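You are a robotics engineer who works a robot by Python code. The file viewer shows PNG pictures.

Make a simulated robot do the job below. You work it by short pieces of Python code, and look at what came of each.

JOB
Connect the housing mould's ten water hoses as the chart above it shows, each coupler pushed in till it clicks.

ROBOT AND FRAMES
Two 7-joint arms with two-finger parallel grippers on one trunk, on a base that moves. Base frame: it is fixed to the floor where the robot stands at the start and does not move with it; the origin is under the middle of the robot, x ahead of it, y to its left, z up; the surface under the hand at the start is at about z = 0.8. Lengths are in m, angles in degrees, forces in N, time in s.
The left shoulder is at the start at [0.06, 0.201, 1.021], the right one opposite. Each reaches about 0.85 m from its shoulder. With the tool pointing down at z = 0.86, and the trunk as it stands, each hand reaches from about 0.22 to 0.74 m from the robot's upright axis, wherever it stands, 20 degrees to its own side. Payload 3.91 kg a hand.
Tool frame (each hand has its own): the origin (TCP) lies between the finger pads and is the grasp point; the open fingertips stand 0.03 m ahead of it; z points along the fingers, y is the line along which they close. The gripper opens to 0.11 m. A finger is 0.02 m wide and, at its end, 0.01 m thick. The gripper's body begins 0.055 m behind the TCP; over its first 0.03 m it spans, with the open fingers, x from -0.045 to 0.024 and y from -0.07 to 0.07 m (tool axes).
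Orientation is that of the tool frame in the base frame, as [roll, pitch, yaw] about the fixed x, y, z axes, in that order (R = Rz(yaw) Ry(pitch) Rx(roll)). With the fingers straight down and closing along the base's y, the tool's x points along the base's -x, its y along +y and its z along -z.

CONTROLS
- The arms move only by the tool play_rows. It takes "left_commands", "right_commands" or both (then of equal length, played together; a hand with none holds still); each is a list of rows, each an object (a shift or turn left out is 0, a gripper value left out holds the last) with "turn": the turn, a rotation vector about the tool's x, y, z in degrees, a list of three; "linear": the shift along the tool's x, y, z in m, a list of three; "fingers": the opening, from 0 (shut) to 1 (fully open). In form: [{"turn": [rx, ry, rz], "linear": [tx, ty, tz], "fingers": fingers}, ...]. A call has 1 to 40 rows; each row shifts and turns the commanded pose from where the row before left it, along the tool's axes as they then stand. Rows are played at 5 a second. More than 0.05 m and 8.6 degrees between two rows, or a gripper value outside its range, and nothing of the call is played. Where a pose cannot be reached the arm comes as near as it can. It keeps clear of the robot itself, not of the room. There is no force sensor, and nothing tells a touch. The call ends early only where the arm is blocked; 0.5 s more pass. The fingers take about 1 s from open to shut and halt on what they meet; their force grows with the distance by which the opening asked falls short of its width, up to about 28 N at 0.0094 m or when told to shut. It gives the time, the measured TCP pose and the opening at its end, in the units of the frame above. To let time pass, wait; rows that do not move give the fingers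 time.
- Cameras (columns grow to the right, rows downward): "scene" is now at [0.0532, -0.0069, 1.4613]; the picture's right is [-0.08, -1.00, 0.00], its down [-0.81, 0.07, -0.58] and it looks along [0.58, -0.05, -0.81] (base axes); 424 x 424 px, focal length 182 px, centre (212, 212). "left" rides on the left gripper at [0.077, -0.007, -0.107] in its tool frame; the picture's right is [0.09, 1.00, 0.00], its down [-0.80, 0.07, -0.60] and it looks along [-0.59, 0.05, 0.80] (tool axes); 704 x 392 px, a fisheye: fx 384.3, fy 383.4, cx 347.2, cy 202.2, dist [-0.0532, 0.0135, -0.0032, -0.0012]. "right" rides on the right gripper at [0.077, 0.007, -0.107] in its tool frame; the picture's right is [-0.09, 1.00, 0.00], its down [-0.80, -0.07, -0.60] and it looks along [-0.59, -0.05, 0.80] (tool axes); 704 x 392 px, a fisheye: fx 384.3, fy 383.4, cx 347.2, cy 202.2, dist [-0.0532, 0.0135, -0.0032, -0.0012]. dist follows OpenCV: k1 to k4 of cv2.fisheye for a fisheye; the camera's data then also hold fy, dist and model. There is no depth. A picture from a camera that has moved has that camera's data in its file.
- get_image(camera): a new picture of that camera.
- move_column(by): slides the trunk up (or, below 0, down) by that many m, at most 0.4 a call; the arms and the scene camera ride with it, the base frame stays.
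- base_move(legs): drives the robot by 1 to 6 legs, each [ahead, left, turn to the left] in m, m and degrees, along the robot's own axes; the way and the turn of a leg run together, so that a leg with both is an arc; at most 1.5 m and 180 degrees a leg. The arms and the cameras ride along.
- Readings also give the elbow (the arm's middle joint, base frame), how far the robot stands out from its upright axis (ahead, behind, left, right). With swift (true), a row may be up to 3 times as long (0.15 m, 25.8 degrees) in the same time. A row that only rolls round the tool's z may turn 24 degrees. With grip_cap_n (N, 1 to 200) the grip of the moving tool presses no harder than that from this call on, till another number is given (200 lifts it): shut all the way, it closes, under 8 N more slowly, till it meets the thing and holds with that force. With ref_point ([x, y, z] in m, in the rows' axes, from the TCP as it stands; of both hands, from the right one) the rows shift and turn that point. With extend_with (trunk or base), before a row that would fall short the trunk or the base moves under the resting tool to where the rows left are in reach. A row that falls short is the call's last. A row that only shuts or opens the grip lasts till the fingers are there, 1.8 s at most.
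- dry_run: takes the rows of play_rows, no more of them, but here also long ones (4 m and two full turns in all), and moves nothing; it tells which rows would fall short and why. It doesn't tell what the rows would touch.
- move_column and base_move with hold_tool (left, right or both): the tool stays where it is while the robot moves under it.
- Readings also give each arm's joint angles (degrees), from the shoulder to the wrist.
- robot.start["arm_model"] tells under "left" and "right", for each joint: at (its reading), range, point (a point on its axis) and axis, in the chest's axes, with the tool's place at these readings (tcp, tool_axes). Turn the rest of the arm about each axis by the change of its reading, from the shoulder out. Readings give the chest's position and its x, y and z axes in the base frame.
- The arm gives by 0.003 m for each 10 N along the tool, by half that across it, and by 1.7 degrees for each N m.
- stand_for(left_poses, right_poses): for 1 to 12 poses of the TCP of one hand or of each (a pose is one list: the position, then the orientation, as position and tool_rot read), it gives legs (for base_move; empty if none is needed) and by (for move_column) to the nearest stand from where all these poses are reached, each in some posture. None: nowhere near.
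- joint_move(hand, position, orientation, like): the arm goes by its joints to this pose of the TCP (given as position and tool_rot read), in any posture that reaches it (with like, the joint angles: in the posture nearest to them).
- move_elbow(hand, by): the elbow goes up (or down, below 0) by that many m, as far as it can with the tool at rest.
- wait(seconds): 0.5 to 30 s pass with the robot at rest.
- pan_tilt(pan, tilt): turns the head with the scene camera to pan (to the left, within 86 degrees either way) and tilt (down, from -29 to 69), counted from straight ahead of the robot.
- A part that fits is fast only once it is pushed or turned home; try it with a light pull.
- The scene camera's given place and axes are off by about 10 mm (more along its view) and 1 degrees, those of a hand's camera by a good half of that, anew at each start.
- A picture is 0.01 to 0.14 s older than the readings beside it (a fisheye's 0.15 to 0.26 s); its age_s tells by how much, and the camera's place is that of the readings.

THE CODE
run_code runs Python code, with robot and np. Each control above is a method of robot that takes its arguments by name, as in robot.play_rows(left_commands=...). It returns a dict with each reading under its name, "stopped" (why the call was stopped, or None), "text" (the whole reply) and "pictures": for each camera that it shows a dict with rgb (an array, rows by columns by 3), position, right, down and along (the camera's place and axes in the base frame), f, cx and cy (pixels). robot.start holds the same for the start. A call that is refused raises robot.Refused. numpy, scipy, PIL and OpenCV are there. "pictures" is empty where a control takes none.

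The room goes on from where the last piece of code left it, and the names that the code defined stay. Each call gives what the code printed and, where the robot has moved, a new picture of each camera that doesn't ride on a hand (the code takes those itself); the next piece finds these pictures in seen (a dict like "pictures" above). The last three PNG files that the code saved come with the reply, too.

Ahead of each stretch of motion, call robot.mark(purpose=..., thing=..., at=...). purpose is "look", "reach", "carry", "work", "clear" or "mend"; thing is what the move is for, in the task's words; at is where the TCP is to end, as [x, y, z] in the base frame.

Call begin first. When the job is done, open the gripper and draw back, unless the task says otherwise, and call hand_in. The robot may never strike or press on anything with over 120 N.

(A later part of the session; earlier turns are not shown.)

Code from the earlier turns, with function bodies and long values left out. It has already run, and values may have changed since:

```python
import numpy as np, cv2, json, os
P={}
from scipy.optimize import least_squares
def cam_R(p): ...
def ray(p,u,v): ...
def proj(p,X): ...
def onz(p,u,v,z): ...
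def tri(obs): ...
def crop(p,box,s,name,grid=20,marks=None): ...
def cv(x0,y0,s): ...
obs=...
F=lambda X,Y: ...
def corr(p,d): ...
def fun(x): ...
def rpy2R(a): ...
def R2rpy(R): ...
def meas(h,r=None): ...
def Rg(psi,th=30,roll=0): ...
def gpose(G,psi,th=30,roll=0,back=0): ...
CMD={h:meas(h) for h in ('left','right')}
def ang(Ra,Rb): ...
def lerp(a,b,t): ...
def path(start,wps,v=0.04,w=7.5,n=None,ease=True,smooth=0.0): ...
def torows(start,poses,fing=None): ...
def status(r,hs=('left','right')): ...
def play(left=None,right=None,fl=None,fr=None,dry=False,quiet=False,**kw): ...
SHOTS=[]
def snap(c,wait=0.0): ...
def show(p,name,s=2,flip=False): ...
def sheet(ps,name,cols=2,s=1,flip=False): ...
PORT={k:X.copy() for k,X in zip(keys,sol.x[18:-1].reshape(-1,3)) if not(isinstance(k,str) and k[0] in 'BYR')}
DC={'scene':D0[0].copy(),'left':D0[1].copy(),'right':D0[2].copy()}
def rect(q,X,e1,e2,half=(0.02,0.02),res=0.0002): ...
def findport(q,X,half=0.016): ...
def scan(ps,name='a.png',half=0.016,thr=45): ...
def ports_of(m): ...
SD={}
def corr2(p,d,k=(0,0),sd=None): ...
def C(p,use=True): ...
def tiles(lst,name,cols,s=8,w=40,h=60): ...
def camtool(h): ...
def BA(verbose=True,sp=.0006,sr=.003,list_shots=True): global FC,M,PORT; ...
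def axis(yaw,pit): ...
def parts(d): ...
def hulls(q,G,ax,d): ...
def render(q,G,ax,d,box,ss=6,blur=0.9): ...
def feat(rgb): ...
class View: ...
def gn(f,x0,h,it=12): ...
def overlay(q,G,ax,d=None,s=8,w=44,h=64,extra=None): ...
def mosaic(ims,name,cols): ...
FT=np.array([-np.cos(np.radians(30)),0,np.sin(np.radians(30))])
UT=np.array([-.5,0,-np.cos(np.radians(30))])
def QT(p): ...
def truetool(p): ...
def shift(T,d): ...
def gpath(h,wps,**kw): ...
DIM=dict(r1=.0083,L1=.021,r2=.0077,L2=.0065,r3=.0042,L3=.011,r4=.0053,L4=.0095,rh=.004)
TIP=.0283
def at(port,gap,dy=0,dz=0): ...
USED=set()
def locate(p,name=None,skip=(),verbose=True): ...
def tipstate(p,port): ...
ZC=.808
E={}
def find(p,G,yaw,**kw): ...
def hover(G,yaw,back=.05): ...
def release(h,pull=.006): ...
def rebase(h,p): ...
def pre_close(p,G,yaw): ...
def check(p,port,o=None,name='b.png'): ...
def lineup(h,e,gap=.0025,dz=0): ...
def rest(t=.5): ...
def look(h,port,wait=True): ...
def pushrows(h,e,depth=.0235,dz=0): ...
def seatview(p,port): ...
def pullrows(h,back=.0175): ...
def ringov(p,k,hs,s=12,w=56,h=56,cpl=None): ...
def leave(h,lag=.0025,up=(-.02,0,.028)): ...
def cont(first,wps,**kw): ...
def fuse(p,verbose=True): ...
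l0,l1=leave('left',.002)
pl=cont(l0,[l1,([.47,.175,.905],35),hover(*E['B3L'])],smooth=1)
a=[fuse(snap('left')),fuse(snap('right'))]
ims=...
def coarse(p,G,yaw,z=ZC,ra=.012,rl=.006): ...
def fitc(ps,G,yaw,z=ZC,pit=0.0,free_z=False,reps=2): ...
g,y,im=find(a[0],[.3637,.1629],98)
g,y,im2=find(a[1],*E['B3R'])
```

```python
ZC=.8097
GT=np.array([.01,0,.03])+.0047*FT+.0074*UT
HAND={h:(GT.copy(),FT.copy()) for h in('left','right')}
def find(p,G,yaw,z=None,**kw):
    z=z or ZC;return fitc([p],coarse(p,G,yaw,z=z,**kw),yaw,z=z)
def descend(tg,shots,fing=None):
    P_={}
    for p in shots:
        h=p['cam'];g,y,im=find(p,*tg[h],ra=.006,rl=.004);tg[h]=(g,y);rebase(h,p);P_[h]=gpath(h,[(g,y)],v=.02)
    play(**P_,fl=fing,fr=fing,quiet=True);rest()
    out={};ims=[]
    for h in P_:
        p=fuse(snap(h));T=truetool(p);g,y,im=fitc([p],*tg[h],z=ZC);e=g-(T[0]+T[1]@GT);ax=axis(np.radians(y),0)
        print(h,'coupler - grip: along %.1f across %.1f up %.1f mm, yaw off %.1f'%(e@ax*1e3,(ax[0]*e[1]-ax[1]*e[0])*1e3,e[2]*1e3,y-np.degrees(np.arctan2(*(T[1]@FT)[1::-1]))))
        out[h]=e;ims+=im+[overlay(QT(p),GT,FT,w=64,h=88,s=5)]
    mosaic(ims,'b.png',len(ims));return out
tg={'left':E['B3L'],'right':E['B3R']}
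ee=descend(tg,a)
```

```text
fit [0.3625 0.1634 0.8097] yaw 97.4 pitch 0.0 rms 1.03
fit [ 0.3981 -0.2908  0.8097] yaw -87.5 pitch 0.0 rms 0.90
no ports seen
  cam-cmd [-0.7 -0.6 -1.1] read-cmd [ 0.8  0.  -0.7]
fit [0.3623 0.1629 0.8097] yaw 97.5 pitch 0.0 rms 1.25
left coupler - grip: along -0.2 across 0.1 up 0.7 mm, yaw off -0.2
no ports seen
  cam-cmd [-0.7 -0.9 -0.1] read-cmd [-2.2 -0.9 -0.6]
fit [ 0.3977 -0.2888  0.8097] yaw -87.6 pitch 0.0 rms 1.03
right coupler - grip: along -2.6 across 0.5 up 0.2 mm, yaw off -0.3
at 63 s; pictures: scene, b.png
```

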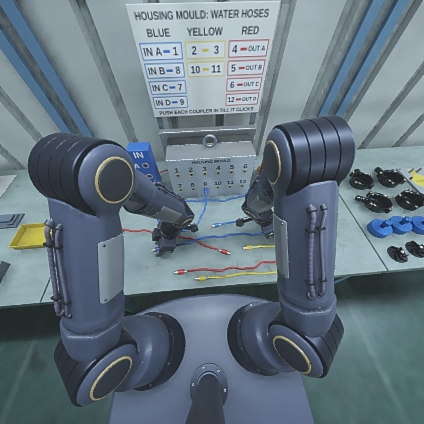

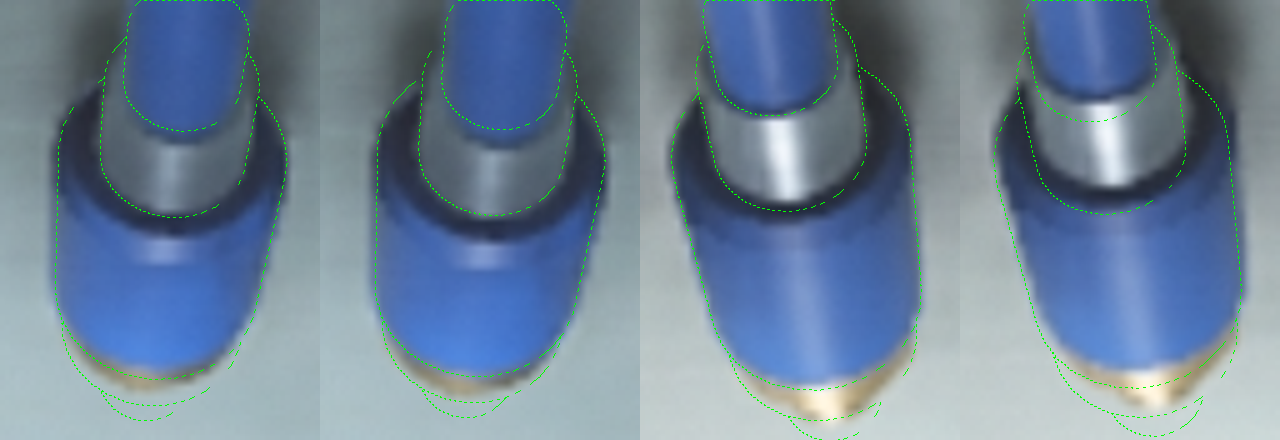

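```python
DIM.update(L3=.0093)
def inhand(p,prior=None,ss=.0012,su=.0006,sp=6,verbose=True):
    q=QT(p);x0=np.zeros(5) if prior is None else np.array(prior,float);YT=np.array([0,1.,0])
    def un(x): return GT+x[0]*FT+x[1]*UT+x[3]*YT,(FT*np.cos(x[2])+UT*np.sin(x[2]))*np.cos(x[4])+YT*np.sin(x[4])
    x=x0.copy()
    for rep in range(2):
        v=View(q,*un(x),DIM,m=4)
        x,r=gn(lambda x:np.r_[v.res(*un(x),DIM)*.25,(x-x0)/[ss,su,np.radians(sp),.001,.03]],x,[3e-4,2e-4,.015,2e-4,.015],it=8)
    if verbose: print(p['cam'],p['id'],'in hand: along %.1f up %.1f pitch %.1f side %.1f yaw %.1f'%(x[0]*1e3,x[1]*1e3,np.degrees(x[2]),x[3]*1e3,np.degrees(x[4])),'open',p['open'])
    return x,un(x),overlay(q,*un(x),w=64,h=88,s=5)
ims=[]
for p in SHOTS[-2:]: ims.append(inhand(p)[2])
pre=SHOTS[-2:]
play([CMD['left']]*5,[shift(CMD['right'],[0,.0015,-.0005])]*5,fl=0,fr=0,quiet=True)
a=[snap('left'),snap('right')]
IH={}
for p in a:
    x,hd,im=inhand(p);ims.append(im);IH[p['cam']]=x
for i in(14,16,35,36,37,42): ims.append(inhand(SHOTS[i])[2]) if i in(14,16,36,37) else inhand(SHOTS[i])
mosaic(ims,'b.png',4)
```

```text
left 67 in hand: along 1.8 up -0.5 pitch -1.9 side 0.2 yaw -0.2 open 0.039
right 68 in hand: along 0.2 up -1.4 pitch -0.0 side 0.3 yaw -0.1 open 0.0393
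left 69 in hand: along 3.6 up -0.5 pitch -2.1 side 0.4 yaw 1.0 open 0.0152
right 70 in hand: along 3.9 up -1.6 pitch 0.8 side -0.3 yaw -0.1 open 0.0151
left 14 in hand: along 4.1 up -0.6 pitch -0.2 side -0.1 yaw -0.1 open 0.0153
left 16 in hand: along 4.3 up -2.4 pitch -4.7 side 0.1 yaw 1.4 open 0.0153
right 35 in hand: along 3.8 up -0.5 pitch 1.9 side -0.2 yaw 0.9 open 0.0159
right 36 in hand: along 1.3 up 0.8 pitch 0.4 side -0.2 yaw 0.2 open 0.0159
right 37 in hand: along 1.1 up -1.1 pitch -4.2 side -0.6 yaw -1.8 open 0.0159
right 42 in hand: along 2.3 up 0.1 pitch 2.8 side -0.5 yaw 0.5 open 0.0159
at 64 s; pictures: scene, b.png
```

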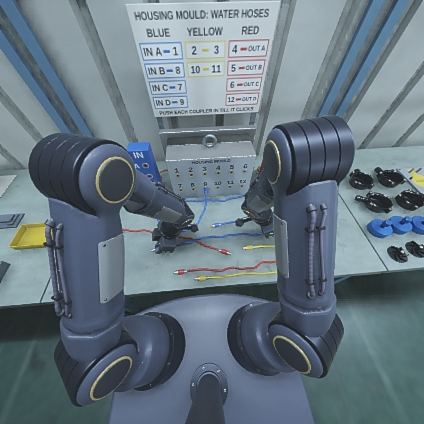

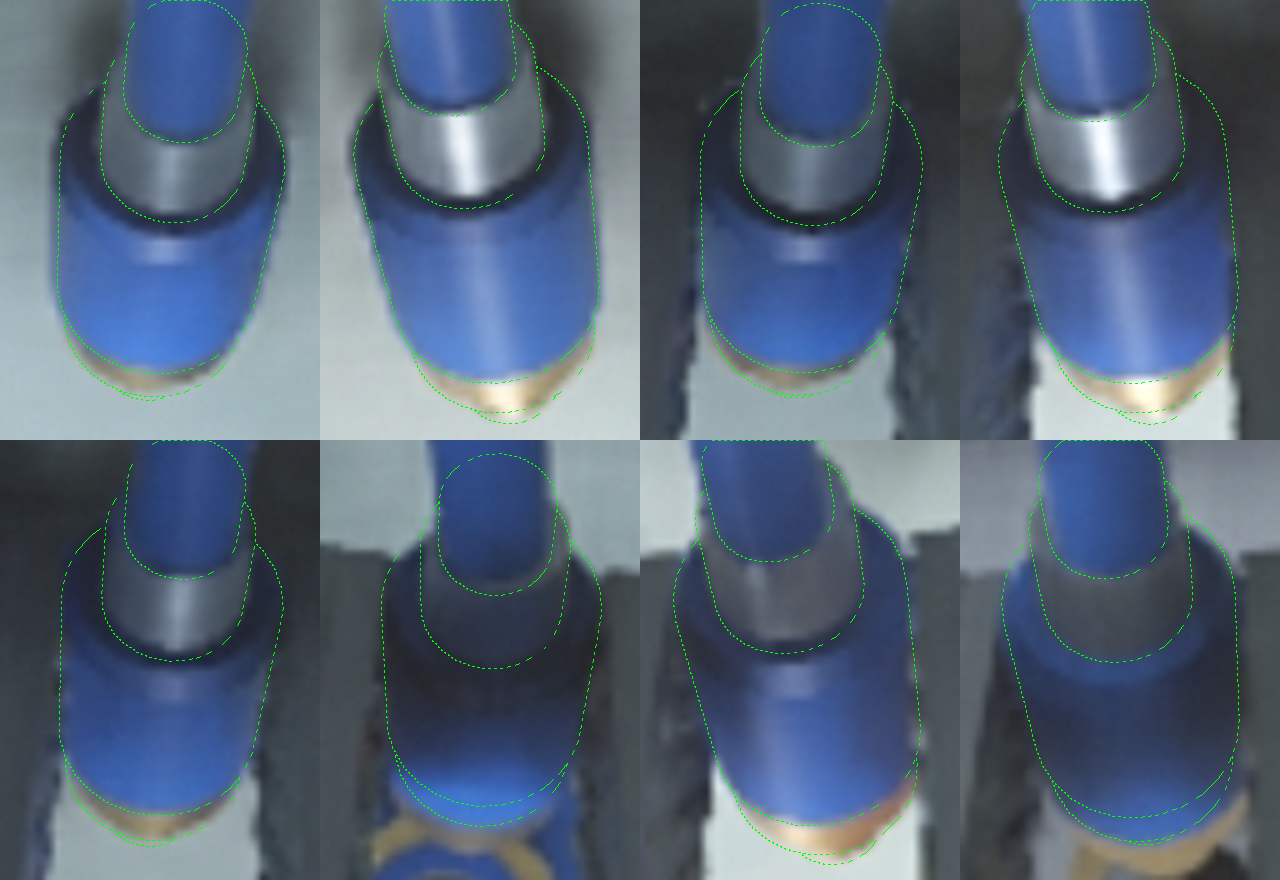

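```python
from scipy.ndimage import gaussian_filter1d, map_coordinates
def hpose(x): 
    ax=FT*np.cos(x[2])+UT*np.sin(x[2]);return GT+x[0]*FT+x[1]*UT,ax
def toppt(q,x,s,r):
    G,ax=hpose(x);c=q['position']-G;n=c-ax*(c@ax);n/=np.linalg.norm(n);return proj(q,G+s*ax+r*n)
def edges(p,x=(0,0,0)):
    q=QT(p);A=toppt(q,x,-.020,.0042);B=toppt(q,x,.0105,.0083);d=(B-A)/np.linalg.norm(B-A);nn=np.array([-d[1],d[0]]);L=np.linalg.norm(B-A)
    t=np.arange(-14,L+14,.2);pts=A+t[:,None,None]*d+np.linspace(-3,3,7)[None,:,None]*nn
    rgb=np.stack([map_coordinates(p['rgb'][...,c].astype(float),[pts[...,1],pts[...,0]],order=1).mean(1) for c in range(3)],1)
    F=(rgb-rgb.mean(1,keepdims=True))/(rgb.sum(1,keepdims=True)+40)*100
    col=F[(t>-12)&(t<-7)].mean(0);col/=np.linalg.norm(col)
    if col[0]>0 and col[1]>0: f=(F[:,1]-F[:,2])-1.0*np.abs(F[:,0]-F[:,1])   # yellow
    elif col[0]>0: f=F[:,0]-F[:,1]+.5*(F[:,2]-F[:,1])
    else: f=F[:,2]-F[:,0]
    g=-gaussian_filter1d(f,5,order=1);out=[]
    for c in(0,L):
        m=np.where(abs(t-c)<7.5)[0];i=m[g[m].argmax()];w=np.clip(g[i-10:i+11]-.4*g[i],0,None);out.append(A+d*(w@t[i-10:i+11])/w.sum())
    return out
def inhand(p,x0=(0,0,0),verbose=True,sig=(.001,.0006,.15)):
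    q=QT(p);x0=np.array(x0,float);e1,e2=edges(p,x0)
    f=lambda x:np.r_[(toppt(q,x,-.020,.0042)[1]-.7-e1[1])/.6,(toppt(q,x,.0105,.0083)[1]+.4-e2[1])/.3,(x-x0)/sig]
    x=least_squares(f,x0,x_scale=[1e-3,1e-3,.02]).x;G,ax=hpose(x)
    if verbose: print(p['cam'],p['id'],'edges %.1f %.1f'%(e1[1],e2[1]),'along %.1f up %.1f pitch %.1f tipup %.1f'%(x[0]*1e3,x[1]*1e3,np.degrees(x[2]),(G+TIP*ax-GT)@UT*1e3),'open',p['open'])
    im=overlay(q,G,ax,w=64,h=88,s=5);c=proj(q,G);o=np.array([int(c[0]-32),int(c[1]-44)])
    for e in(e1,e2):
        u=(e-o+.5)*5;cv2.drawMarker(im,(int(u[0]),int(u[1])),(255,0,255),cv2.MARKER_CROSS,9)
    return x,im
ims=[inhand(SHOTS[i])[1] for i in(67,69,68,70,14,16,20,26,35,36,42,43)]
mosaic(ims,'b.png',4)
```

```text
left 67 edges 142.1 188.2 along 0.0 up 0.0 pitch -3.1 tipup -1.5 open 0.039
left 69 edges 143.8 189.5 along 0.5 up 0.4 pitch -3.1 tipup -1.1 open 0.0152
right 68 edges 121.4 175.1 along -1.4 up -0.9 pitch -0.9 tipup -1.3 open 0.0393
right 70 edges 126.0 178.7 along -0.0 up -0.0 pitch -0.9 tipup -0.5 open 0.0151
left 14 edges 143.0 190.8 along 0.8 up 0.6 pitch -1.3 tipup -0.1 open 0.0153
left 16 edges 141.1 190.9 along 0.7 up 0.5 pitch 0.3 tipup 0.6 open 0.0153
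left 20 edges 141.7 190.9 along 0.7 up 0.5 pitch -0.2 tipup 0.5 open 0.0153
left 26 edges 141.2 190.9 along 0.7 up 0.5 pitch 0.2 tipup 0.6 open 0.0153
right 35 edges 128.0 181.6 along 0.9 up 0.6 pitch 0.4 tipup 0.8 open 0.0159
right 36 edges 128.8 181.8 along 1.0 up 0.7 pitch -0.1 tipup 0.6 open 0.0159
right 42 edges 126.9 181.6 along 0.9 up 0.6 pitch 1.2 tipup 1.2 open 0.0159
right 43 edges 127.9 181.2 along 0.8 up 0.5 pitch 0.0 tipup 0.6 open 0.0159
at 64 s; pictures: b.png
```

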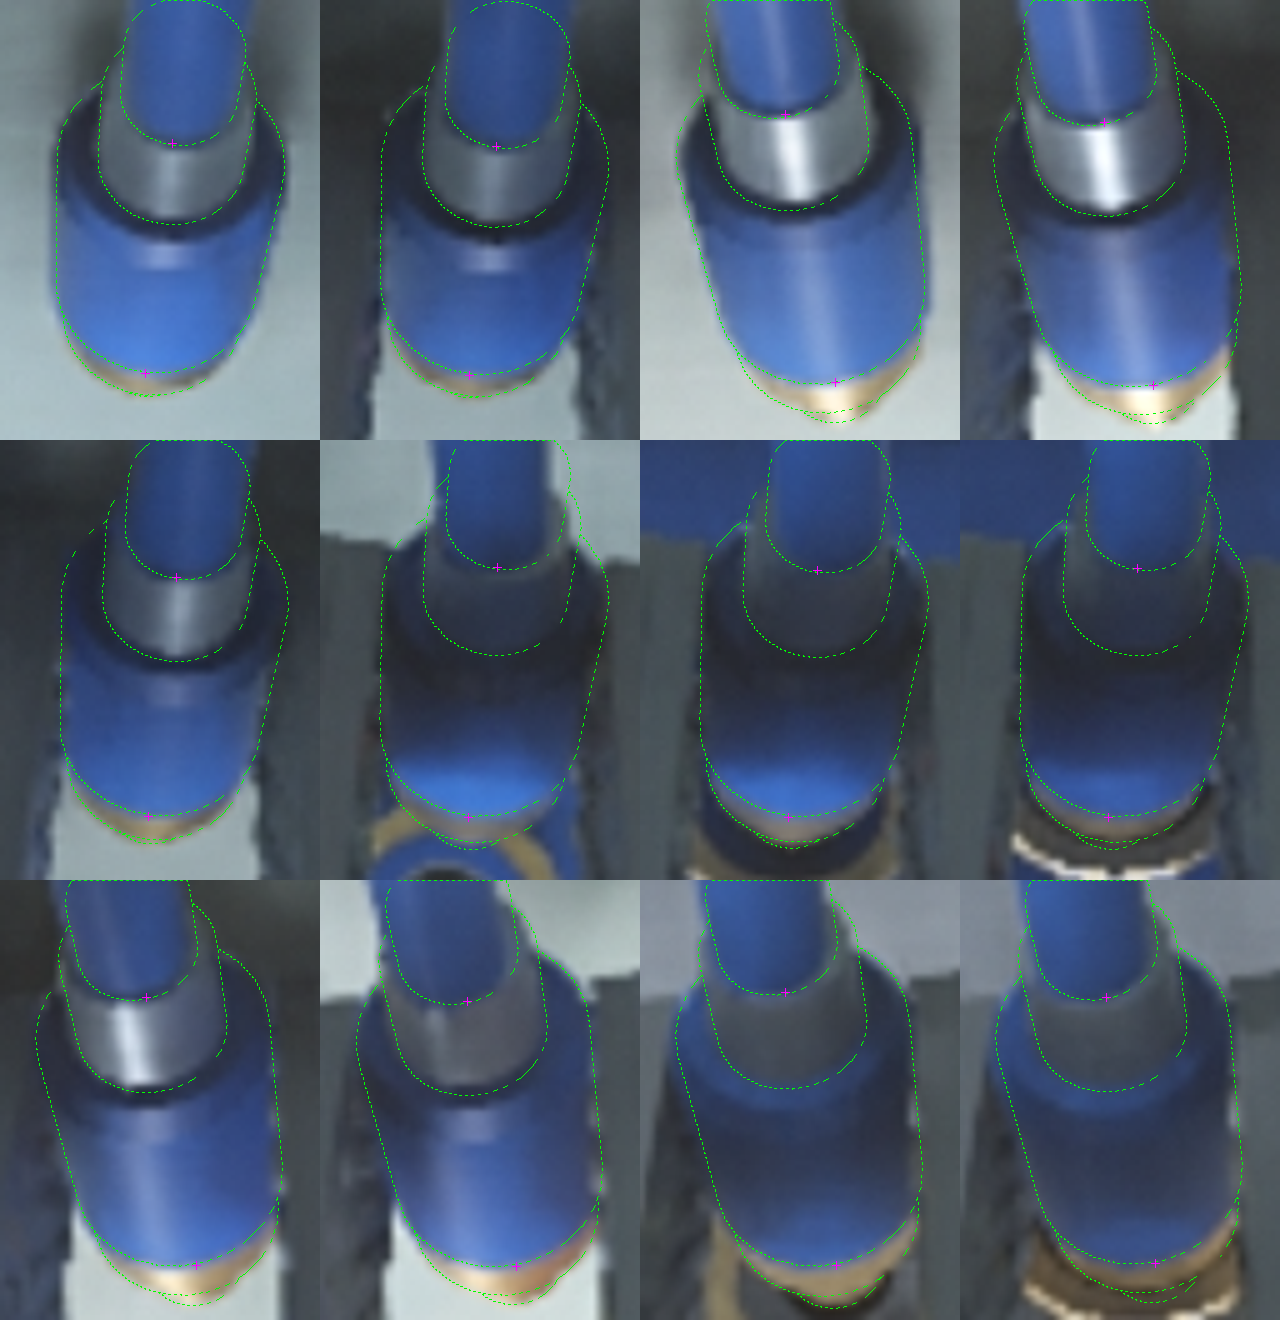

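```python
def sethand(p,**kw):
    x,im=inhand(p,**kw);HAND[p['cam']]=hpose(x);IH[p['cam']]=x;return im
for p in a: sethand(p)
def aim(h,port,gap,dy=0,dz=0,psi=0):
    R=Rg(psi,30-np.degrees(IH[h][2]));return (at(port,gap,dy,dz)-R@HAND[h][0],R)
def go(h,wps,**kw): return cont([CMD[h]],wps,**kw)[1:]
def Gnow(h): return CMD[h][0]+CMD[h][1]@GT
def look(h,port,wait=True):
    if wait: rest()
    p=snap(h);locate(p,skip=[port]);sethand(p);e,ims=check(p,port,name=None);return p,e,ims[0]
robot.mark(purpose='carry',thing='blue hose to IN C and port 7',at=aim('left','IC',.012)[0].tolist())
gl,gr=Gnow('left'),Gnow('right')
pl=go('left',[(gl+[0,-.006,.035],95),([.44,.18,.91],45),aim('left','IC',.045,dz=.003),aim('left','IC',.012)],smooth=1,n=18)
pr=go('right',[(gr+[0,.008,.035],-85),([.45,-.15,.90],-50),([.51,-.02,.895],-8)],smooth=1,n=18)
play(pl,pr)
p,e,im=look('left','IC');o=snap('right');locate(o);im2=sethand(o)
sheet([p,o],'a.png',cols=1,s=2,flip=True);mosaic([im],'b.png',1)
```

```text
left 69 edges 143.8 189.5 along 0.5 up 0.4 pitch -3.1 tipup -1.1 open 0.0152
right 70 edges 126.0 178.7 along -0.0 up -0.0 pitch -0.9 tipup -0.5 open 0.0151
left tcp [0.5566 0.1849 0.9198] err_mm [ 0.3  1.8 -2.4] rot_err [-0.17 -0.35  0.29] open 0.0152 q [-11.5, 30.6, -6.9, 106.7, -60.3, 19.4, 54.6] elb [0.2299, 0.2679, 1.3038]
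right tcp [ 0.4993 -0.0196  0.9178] err_mm [ 0.2 -1.1 -0.8] rot_err [-0.06  0.21 -0.05] open 0.0151 q [-42.4, 40.5, -13.8, 105.1, -54.4, 32.6, 81.7] elb [0.2224, -0.1499, 1.312]
t 68.0 chest [0.0016, 0.0014, 1.0205] stopped None
71 left ports [2, 7, 8] res 0.07 corr [ 0.32 -0.23 -0.39] [-0.01  0.    0.03]
left 71 edges 143.1 189.7 along 0.5 up 0.4 pitch -2.4 tipup -0.8 open 0.0152
left tip - port IC mm [-11.78   1.71  -0.97] yaw 0.26 pitch 0.87
72 right ports [7, 8, 11, 12, 'OD', 'IC', 'OC', 'IB'] res 0.08 corr [-0.58  0.7   0.62] [-0.    0.01 -0.13]
right 72 edges 126.0 178.9 along 0.0 up 0.0 pitch -0.7 tipup -0.3 open 0.0151
at 68 s; pictures: scene, a.png, b.png
```

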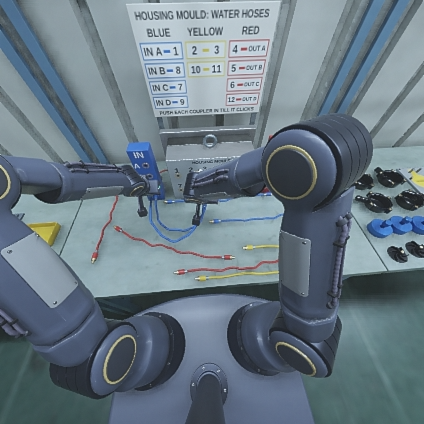

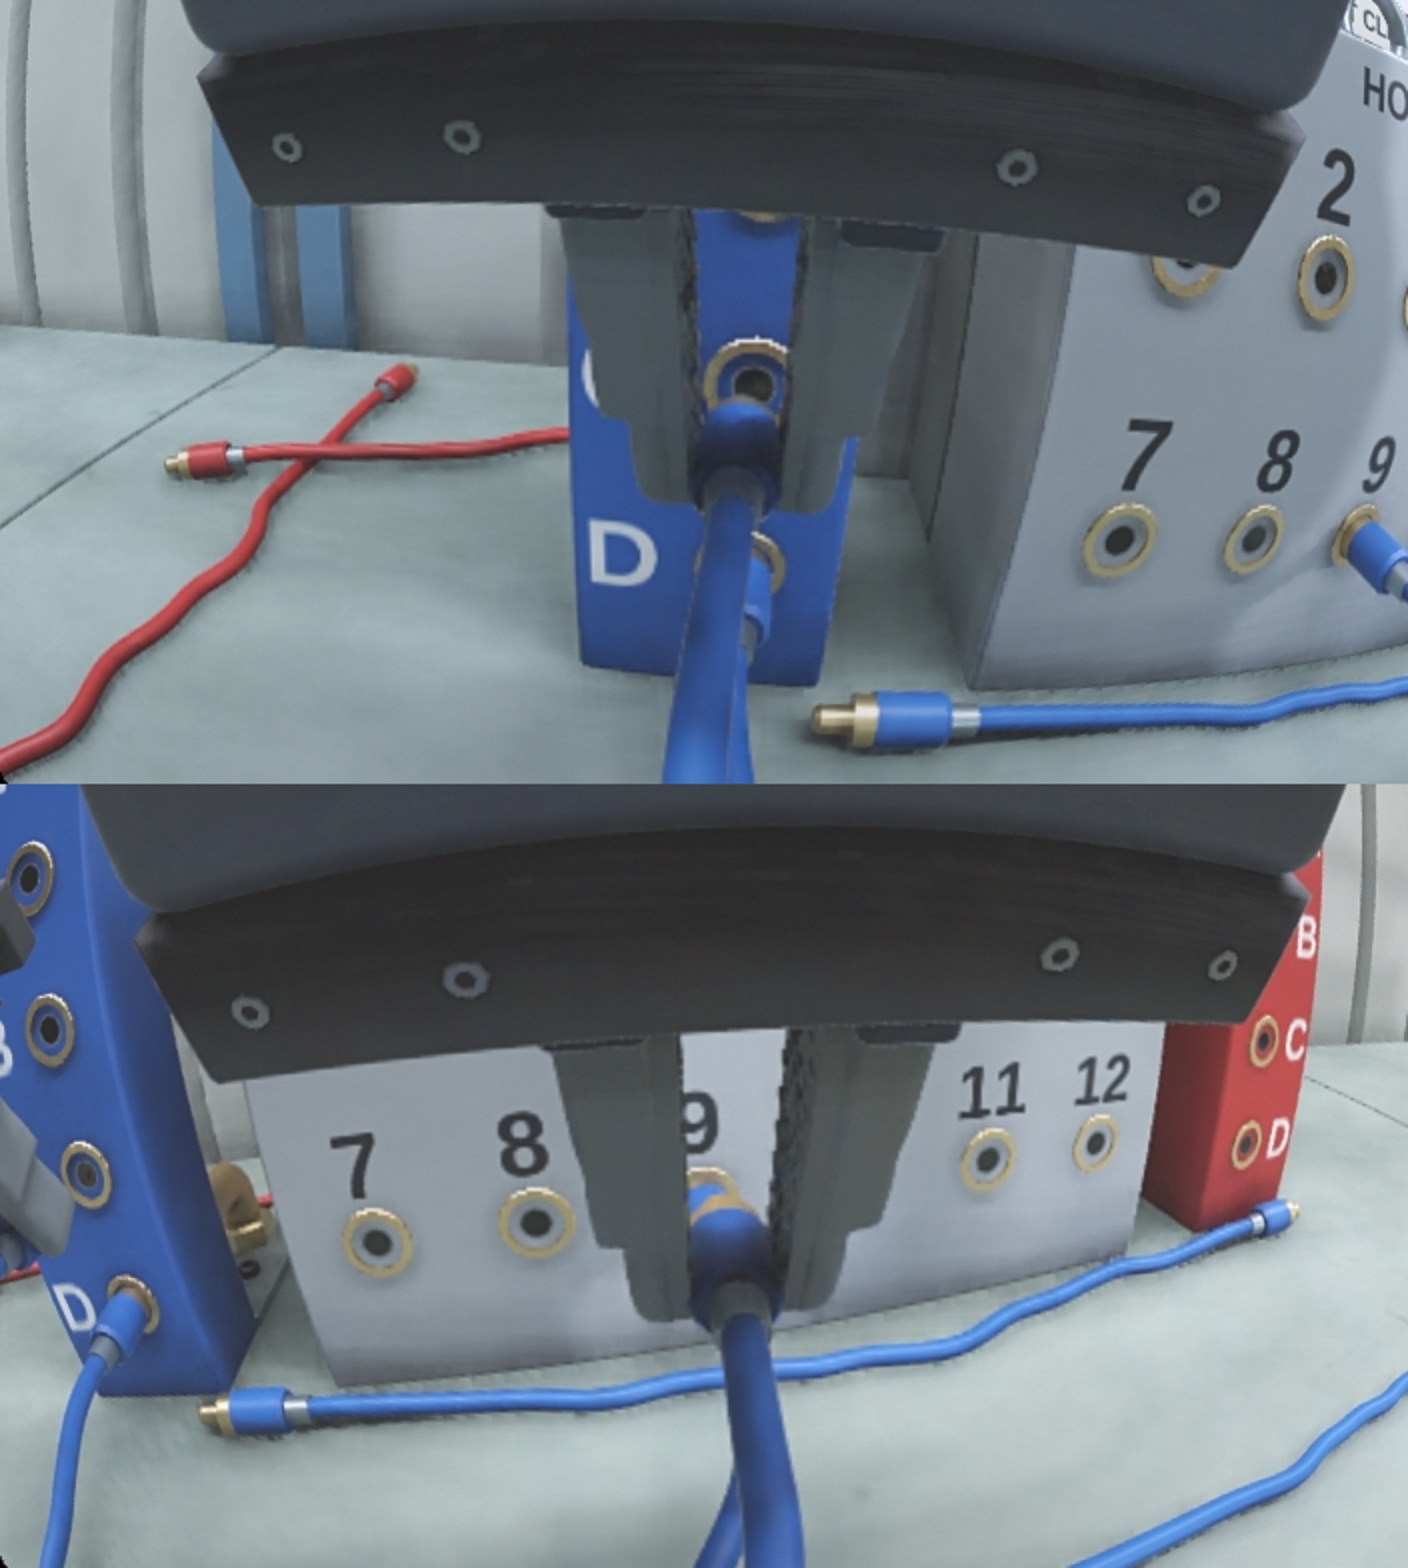

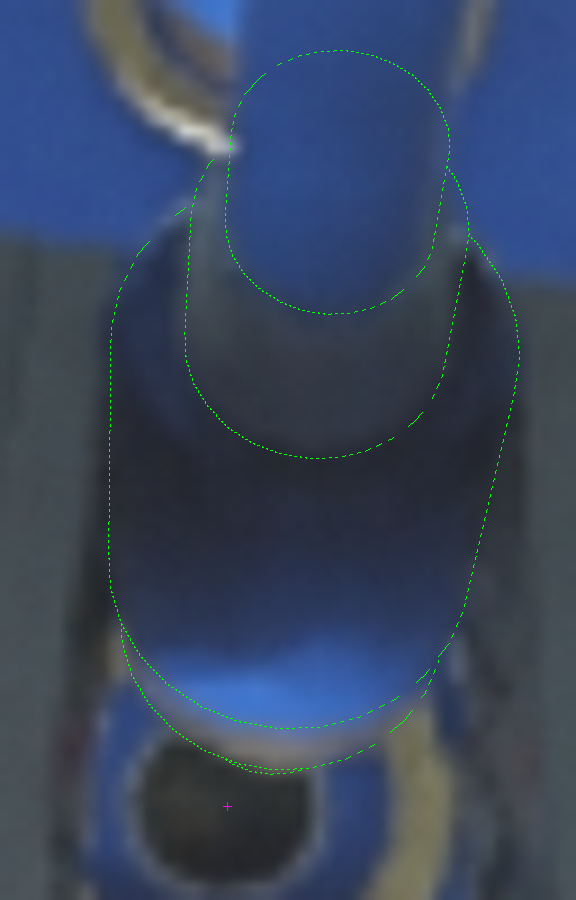

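```python
BIAS={'left':np.array([0,-.0004,-.0003]),'right':np.array([0,-.0001,-.0003])}
LAG={}
def seat(h,port):
    p=snap(h);locate(p,skip=[port],verbose=False);inhand(p,IH[h]);return seatview(p,port)+(p,)
def insert(h,port,e,tol=.0009,depth=.022):
    ims=[]
    for i in range(3):
        d=e-BIAS[h]
        if i>0 and max(abs(d[1]),abs(d[2]))<tol: break
        play(**{h:lineup(h,d*[1,.9,.9],gap=.002)},quiet=True)
        p,e,im=look(h,port);ims=[cv2.resize(im,(448,700))]
    d=e-BIAS[h]
    if max(abs(d[1]),abs(d[2]))>=tol*1.4: print('NOT lined up');mosaic(ims,'b.png',1);return False
    T=CMD[h];D=depth-e[0];c=np.array([0,-d[1]*.7,-d[2]*.7])
    play(**{h:[shift(T,c+[x,0,0]) for x in(.003,.008,.014,(.014+D)/2+.001,D)]},quiet=True)
    rest();e1,i1,p=seat(h,port);ims.append(i1);lag=depth-e1[0];print('lag %.1f'%(lag*1e3))
    if e1[0]<.009: print('NOT in');mosaic(ims,'b.png',len(ims));return False
    if lag<.0068:
        play(**{h:[shift(CMD[h],[.003,0,0])]},quiet=True);depth+=.003
        rest();e1,i1,p=seat(h,port);ims[-1]=i1;lag=depth-e1[0];print('lag %.1f'%(lag*1e3))
    T=CMD[h]
    play(**{h:[shift(T,[-(lag+.0022)*f,0,0]) for f in(.55,1)]},quiet=True)
    rest();e2,i2,p=seat(h,port);ims.append(i2);print('moved under the pull %.1f mm'%((e2[0]-e1[0])*1e3))
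    mosaic(ims,'b.png',len(ims));USED.add(port);return True
robot.mark(purpose='work',thing='blue coupler into IN C',at=aim('left','IC',-.012)[0].tolist())
insert('left','IC',e)
```

```text
73 left ports [2, 7, 8] res 0.13 corr [-0.1  -0.1   0.48] [-0.11 -0.03  0.01]
left 73 edges 142.9 189.6 along 0.5 up 0.3 pitch -2.3 tipup -0.8 open 0.0152
left tip - port IC mm [-1.58 -1.22  0.29] yaw 0.21 pitch 0.92
left 74 edges 142.4 189.6 along 0.4 up 0.3 pitch -2.0 tipup -0.7 open 0.0152
left tip - port IC mm [13.62 -0.05 -0.42] yaw 0.41 pitch -0.21
lag 8.4
left 75 edges 142.5 189.6 along 0.5 up 0.3 pitch -2.1 tipup -0.7 open 0.0152
left tip - port IC mm [13.68 -0.05 -0.55] yaw 0.35 pitch 0.94
moved under the pull 0.1 mm
at 73 s; pictures: scene, b.png
```

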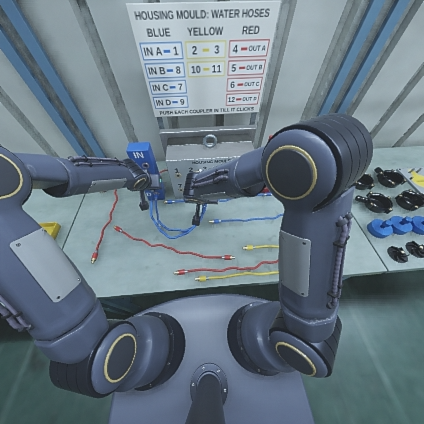

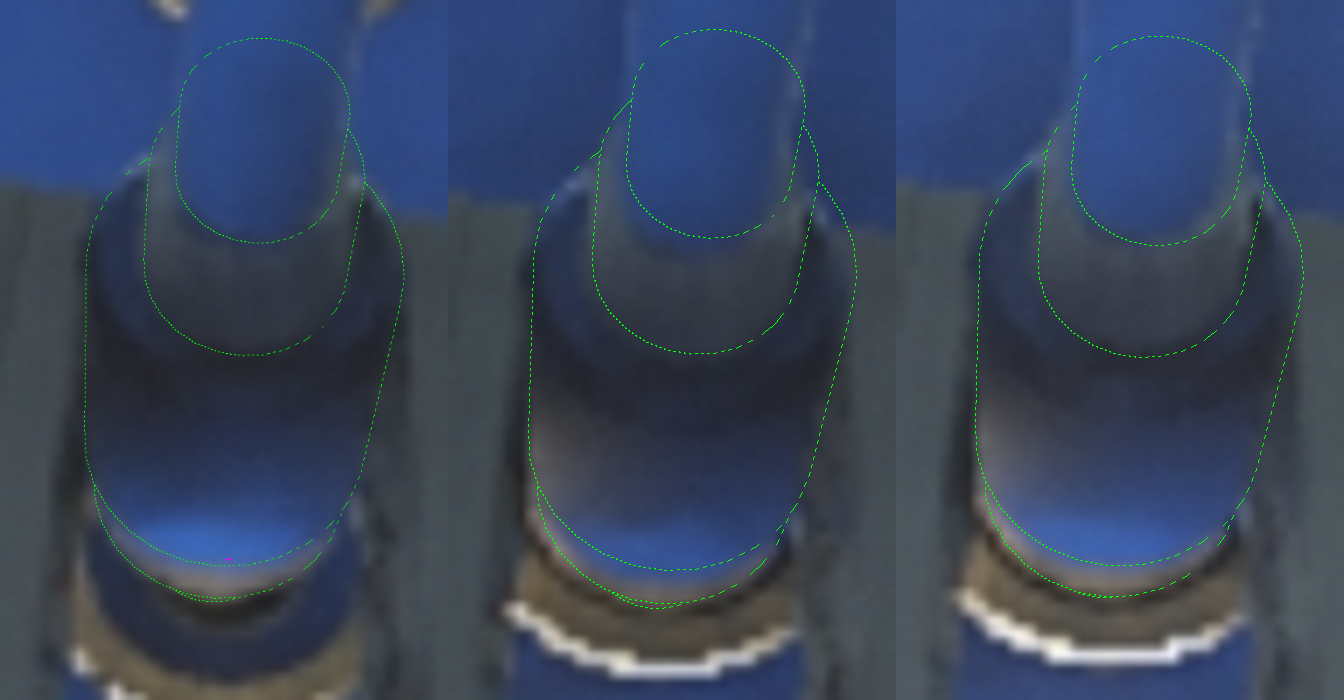

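```python
robot.mark(purpose='carry',thing='blue coupler to port 7; left hand clears IN C',at=aim('right',7,.012)[0].tolist())
rebase('right',o)
l0,l1=leave('left',.0022)
pl=cont(l0,[l1,([.50,.255,.955],15)],smooth=1)
pr=[CMD['right']]*4+go('right',[aim('right',7,.04,-.01,.012),aim('right',7,.012)],smooth=1,v=.03)
play(pl,pr,fl=.3,quiet=True)
p,e,im=look('right',7);o=snap('left');locate(o)
sheet([o,p],'a.png',cols=1,s=2,flip=True);mosaic([im],'b.png',1)
```

```text
76 right ports [8, 10, 11] res 0.06 corr [-1.59  0.18  1.02] [-0.   -0.01 -0.24]
right 76 edges 126.2 178.8 along 0.0 up 0.0 pitch -0.9 tipup -0.4 open 0.0151
right tip - port 7 mm [-11.07   0.96  -0.35] yaw 0.21 pitch -0.19
77 left ports ['IB'] res 0.01 corr [ 0.02 -0.42  0.25] [-0.01 -0.01 -0.02]
at 76 s; pictures: scene, a.png, b.png
```

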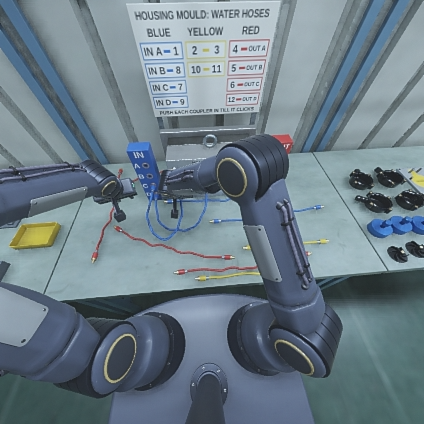

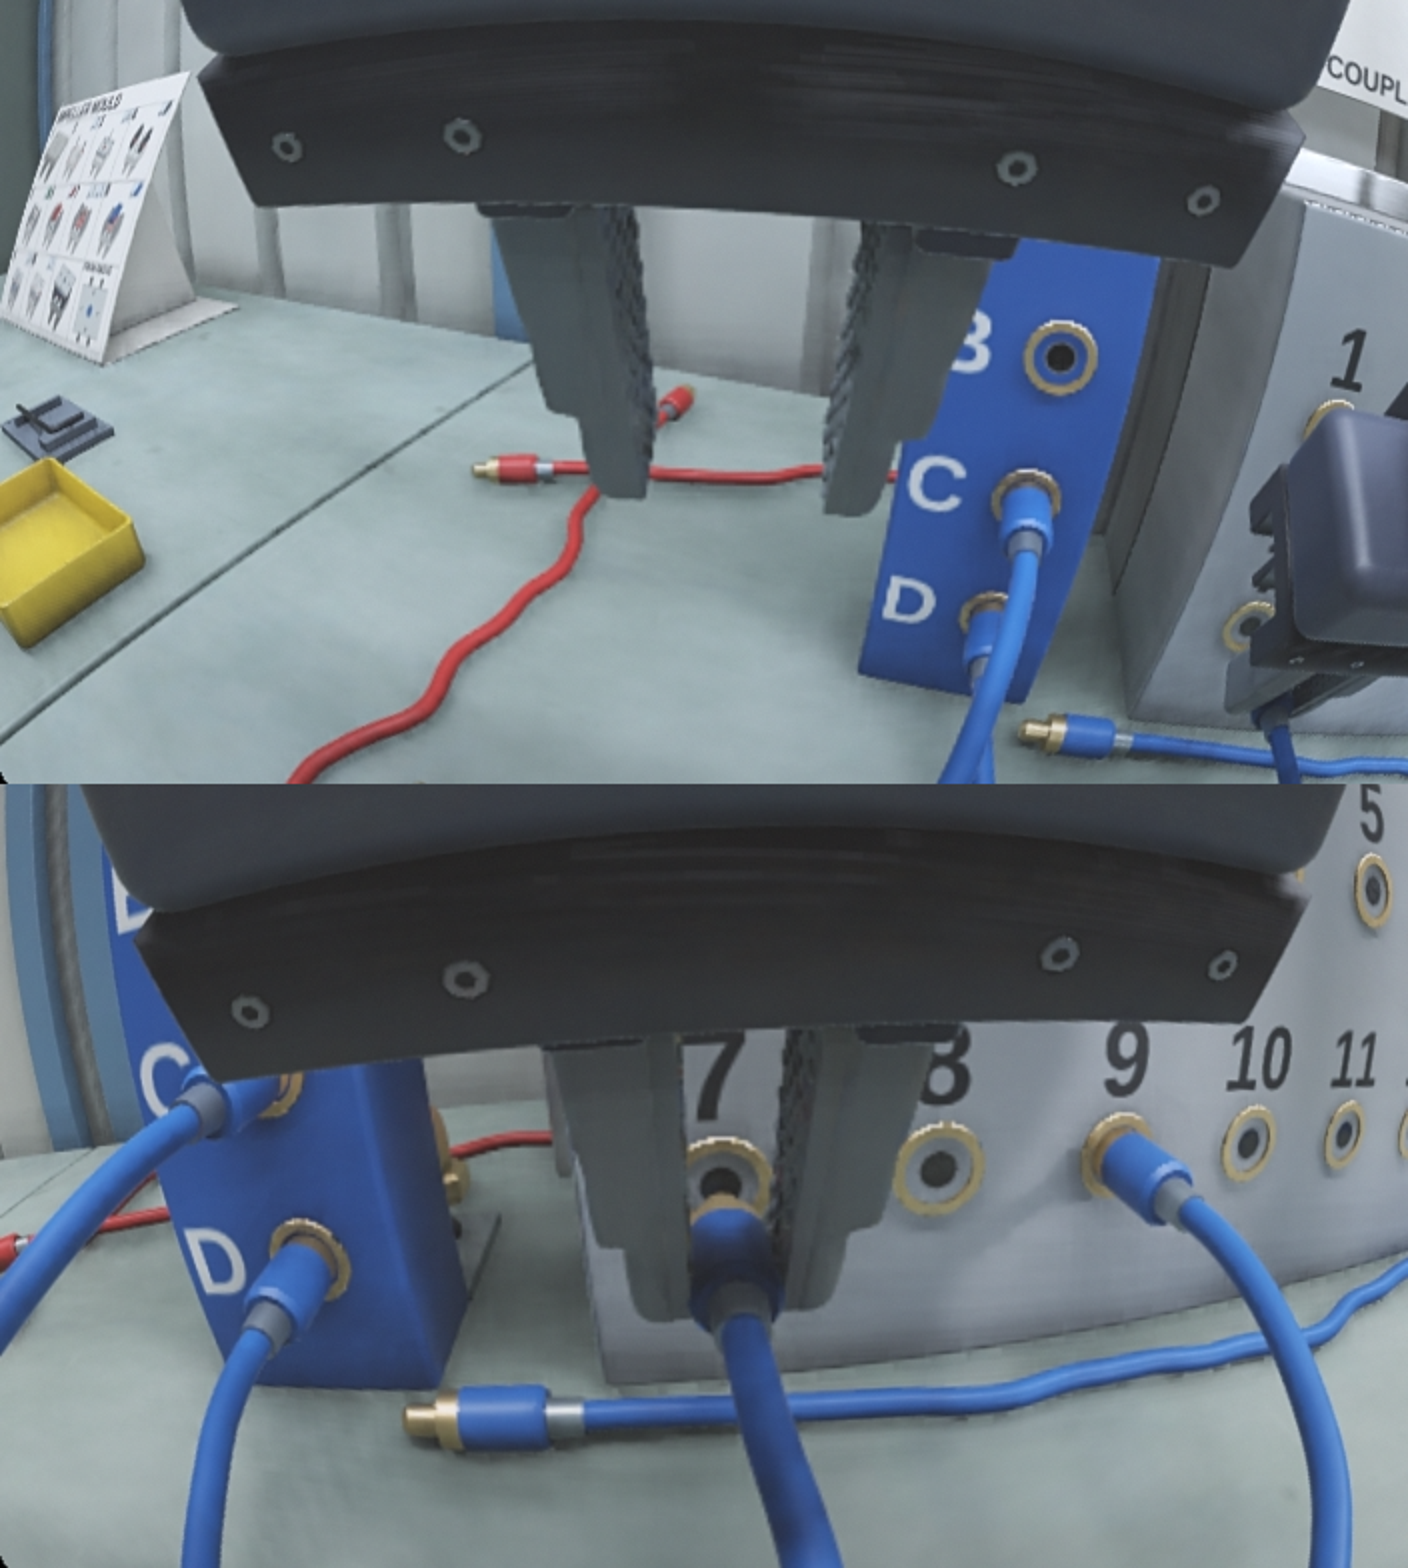

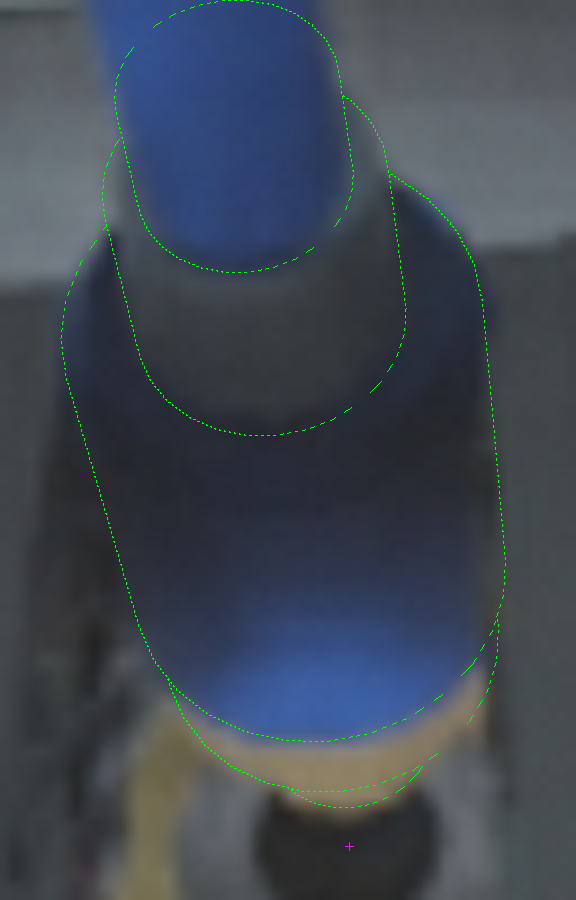

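```python
robot.mark(purpose='work',thing='blue coupler into port 7',at=aim('right',7,-.012)[0].tolist())
insert('right',7,e)
s=snap('scene');crop(s,(80,150,340,300),5,'a.png')
```

```text
78 right ports [8, 10, 11] res 0.08 corr [-0.18  0.27  0.86] [ 0.03 -0.01 -0.12]
right 78 edges 126.0 178.9 along 0.0 up 0.0 pitch -0.7 tipup -0.3 open 0.0151
right tip - port 7 mm [-4.17 -0.49 -0.07] yaw 0.27 pitch 0.04
right 79 edges 125.9 178.9 along 0.0 up 0.0 pitch -0.6 tipup -0.3 open 0.0151
right tip - port 7 mm [11.93  0.1  -0.31] yaw 0.06 pitch -1.18
lag 10.1
right 80 edges 125.7 178.9 along 0.0 up 0.0 pitch -0.5 tipup -0.2 open 0.0151
right tip - port 7 mm [12.14 -0.05 -0.38] yaw -0.05 pitch -0.04
moved under the pull 0.2 mm
at 81 s; pictures: scene, b.png, a.png
```

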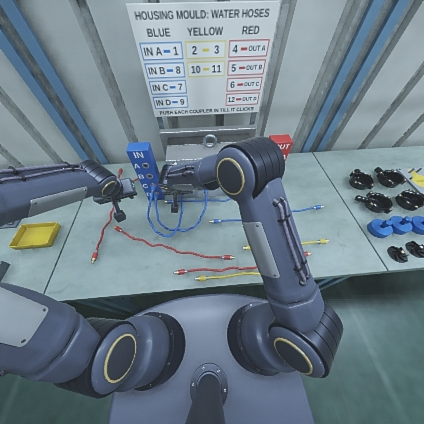

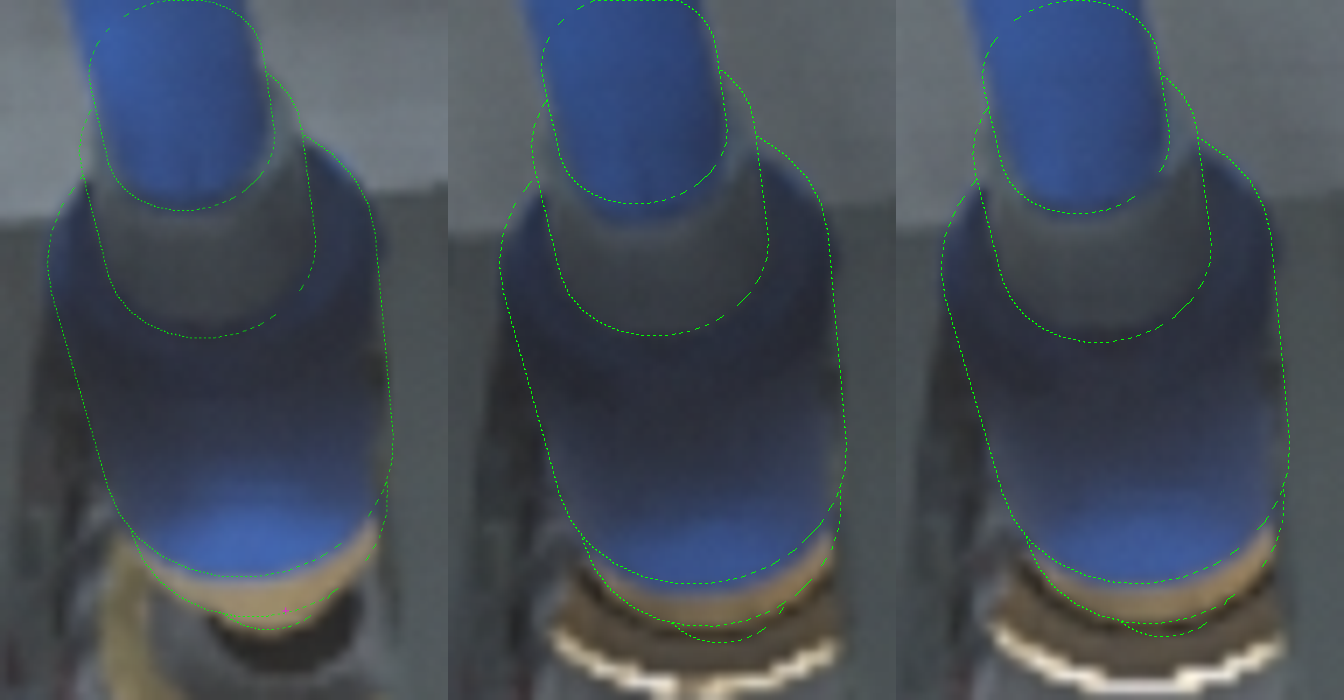

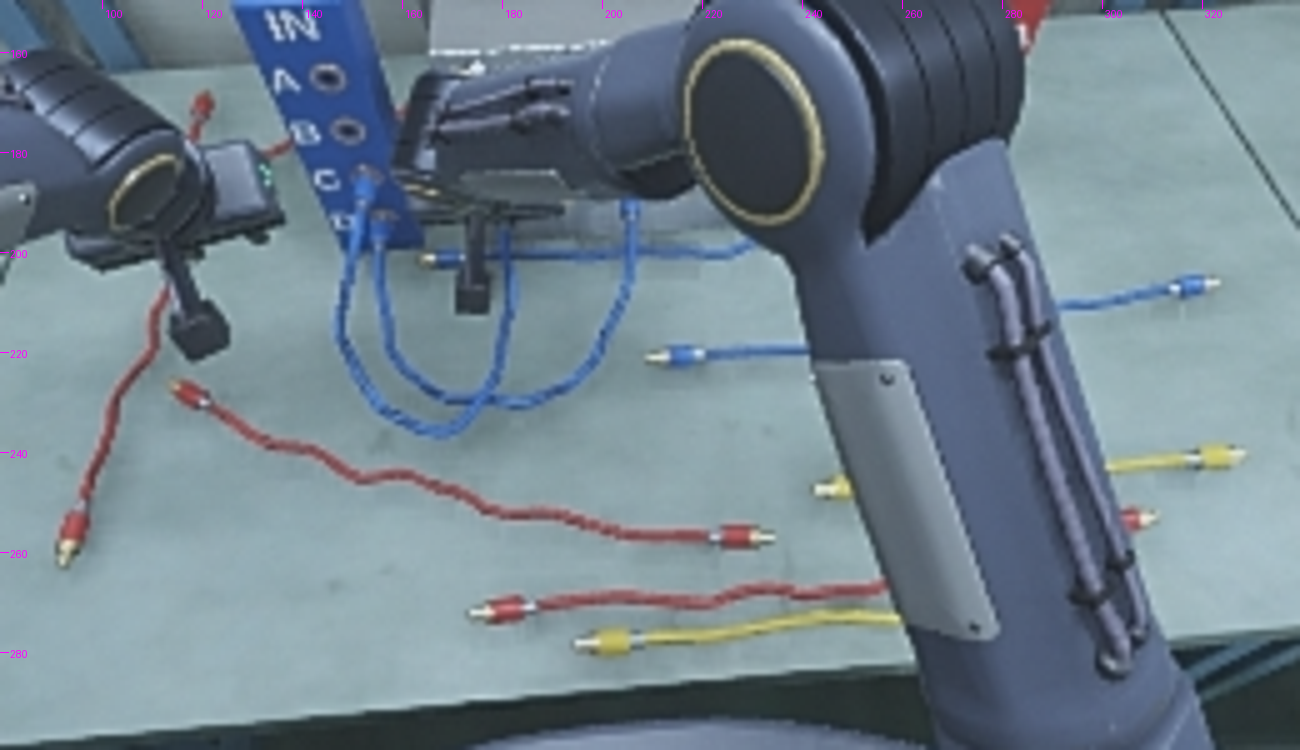

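```python
def sfit(): 
    """recalibrate the scene camera on the ports"""
    ks=[k for k in PORT];U=np.array([obs['scene'][k] for k in ks]);X=np.array([PORT[k] for k in ks])
    ex={'B3R':[.3981,-.29,ZC],'B3L':[.3628,.1622,ZC],'B1L':[.5025,.2605,ZC],'B1R':[.5038,-.1945,ZC],'B2R':[.502,-.519,ZC],'B2L':[.455,-.067,ZC]}
    U=np.vstack([U,[obs['scene'][k] for k in ex]]);X=np.vstack([X,list(ex.values())])
    s=least_squares(lambda d:np.r_[((proj(corr(P['scene'],d),X)-U)/.3).ravel(),d/.015],DC['scene']);DC['scene']=s.x;print(s.x,np.abs(s.fun[:-6]).max()*.3)
sfit()
S2=cv(80,150,5);q=C(s)
def sc(p,tip,rear,cvf):
    q=C(p);a_,b_=onz(q,*cvf(*tip),ZC),onz(q,*cvf(*rear),ZC);d=(a_-b_)/np.linalg.norm(a_-b_)
    return (a_-d*TIP+b_+d*.02)/2,np.degrees(np.arctan2(d[1],d[0]))
print(sc(s,(645,357),(706,354),S2),sc(s,(1222,284),(1168,290),S2))
E['B2L']=(np.array([.4545,-.064,ZC]),94);E['B2R']=(np.array([.502,-.519,ZC]),-84)
r0,r1=leave('right',.0022)
pr=cont(r0,[r1,([.51,-.12,.93],-30),hover(*E['B2R'])],smooth=1.5,v=.046)
pl=[CMD['left']]*7+go('left',[([.45,.08,.945],55),hover(*E['B2L'])],smooth=1.5)
print(len(pl),len(pr))
_=play(pl+[gpose(*E['B2L'])],pr+[gpose(*E['B2R'])],dry=True)
```

```text
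[ 0.0159  0.0039  0.0142 -0.0009 -0.0071  0.0056] 0.7316964936399586
(array([ 0.4691, -0.0666,  0.8097]), np.float64(88.23254076057567)) (array([ 0.4995, -0.5174,  0.8097]), np.float64(-87.53333371937912))
19 18
every row is in reach
at 81 s; pictures: scene
```

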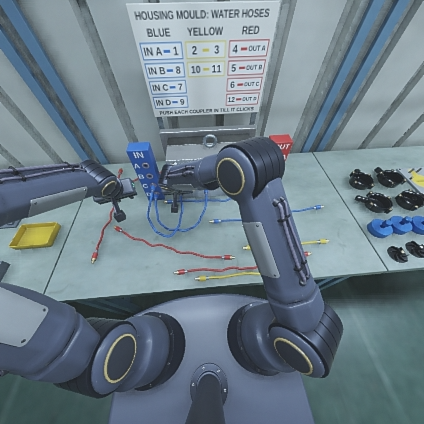

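```python
E['B2L']=(np.array([.469,-.0666,ZC]),89)
pl=[CMD['left']]*7+go('left',[([.46,.08,.945],52),hover(*E['B2L'])],smooth=1.5)
robot.mark(purpose='reach',thing='blue hose for IN B - 8, both couplers',at=gpose(*E['B2R'])[0].tolist())
play(pl,pr,fl=[.3]*8+[.36],fr=[.3]*8+[.36])
def hovercheck(tg):
    rest();a=[fuse(snap(h)) for h in tg];ims=[]
    for p in a:
        g,y,im=find(p,*tg[p['cam']]);tg[p['cam']]=(g,y);ims+=im
    sheet(a,'a.png',cols=1,s=2 if len(a)==1 else 1.6,flip=True);mosaic(ims,'b.png',len(ims));return a
tg={'left':E['B2L'],'right':E['B2R']}
a=hovercheck(tg)
```

```text
left tcp [ 0.4713 -0.1032  0.8783] err_mm [ 2.9 -0.6  1.7] rot_err [ 0.09 -0.35 -0.  ] open 0.0392 q [-45.8, 73.8, -3.5, 55.7, -31.1, 88.8, 144.4] elb [0.2852, 0.0138, 1.1894]
right tcp [ 0.5008 -0.4828  0.8763] err_mm [ 2.6  0.4 -0.3] rot_err [ 0.32 -0.14  0.4 ] open 0.0392 q [-2.0, 39.9, -33.2, 89.2, -39.4, 38.8, 90.2] elb [0.2779, -0.2824, 1.2639]
t 85.2 chest [0.0024, -0.0007, 1.0192] stopped None
82 left ports [8, 10] res 0.03 corr [-0.3   0.85  1.36] [ 0.06 -0.06  0.04]
no ports seen
  cam-cmd [ 1.5 -0.4 -0.6] read-cmd [ 2.7  0.5 -0.3]
fit [ 0.4673 -0.066   0.8097] yaw 89.9 pitch 0.0 rms 0.84
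fit [ 0.5003 -0.5203  0.8097] yaw -83.8 pitch 0.0 rms 0.84
at 86 s; pictures: scene, a.png, b.png
```

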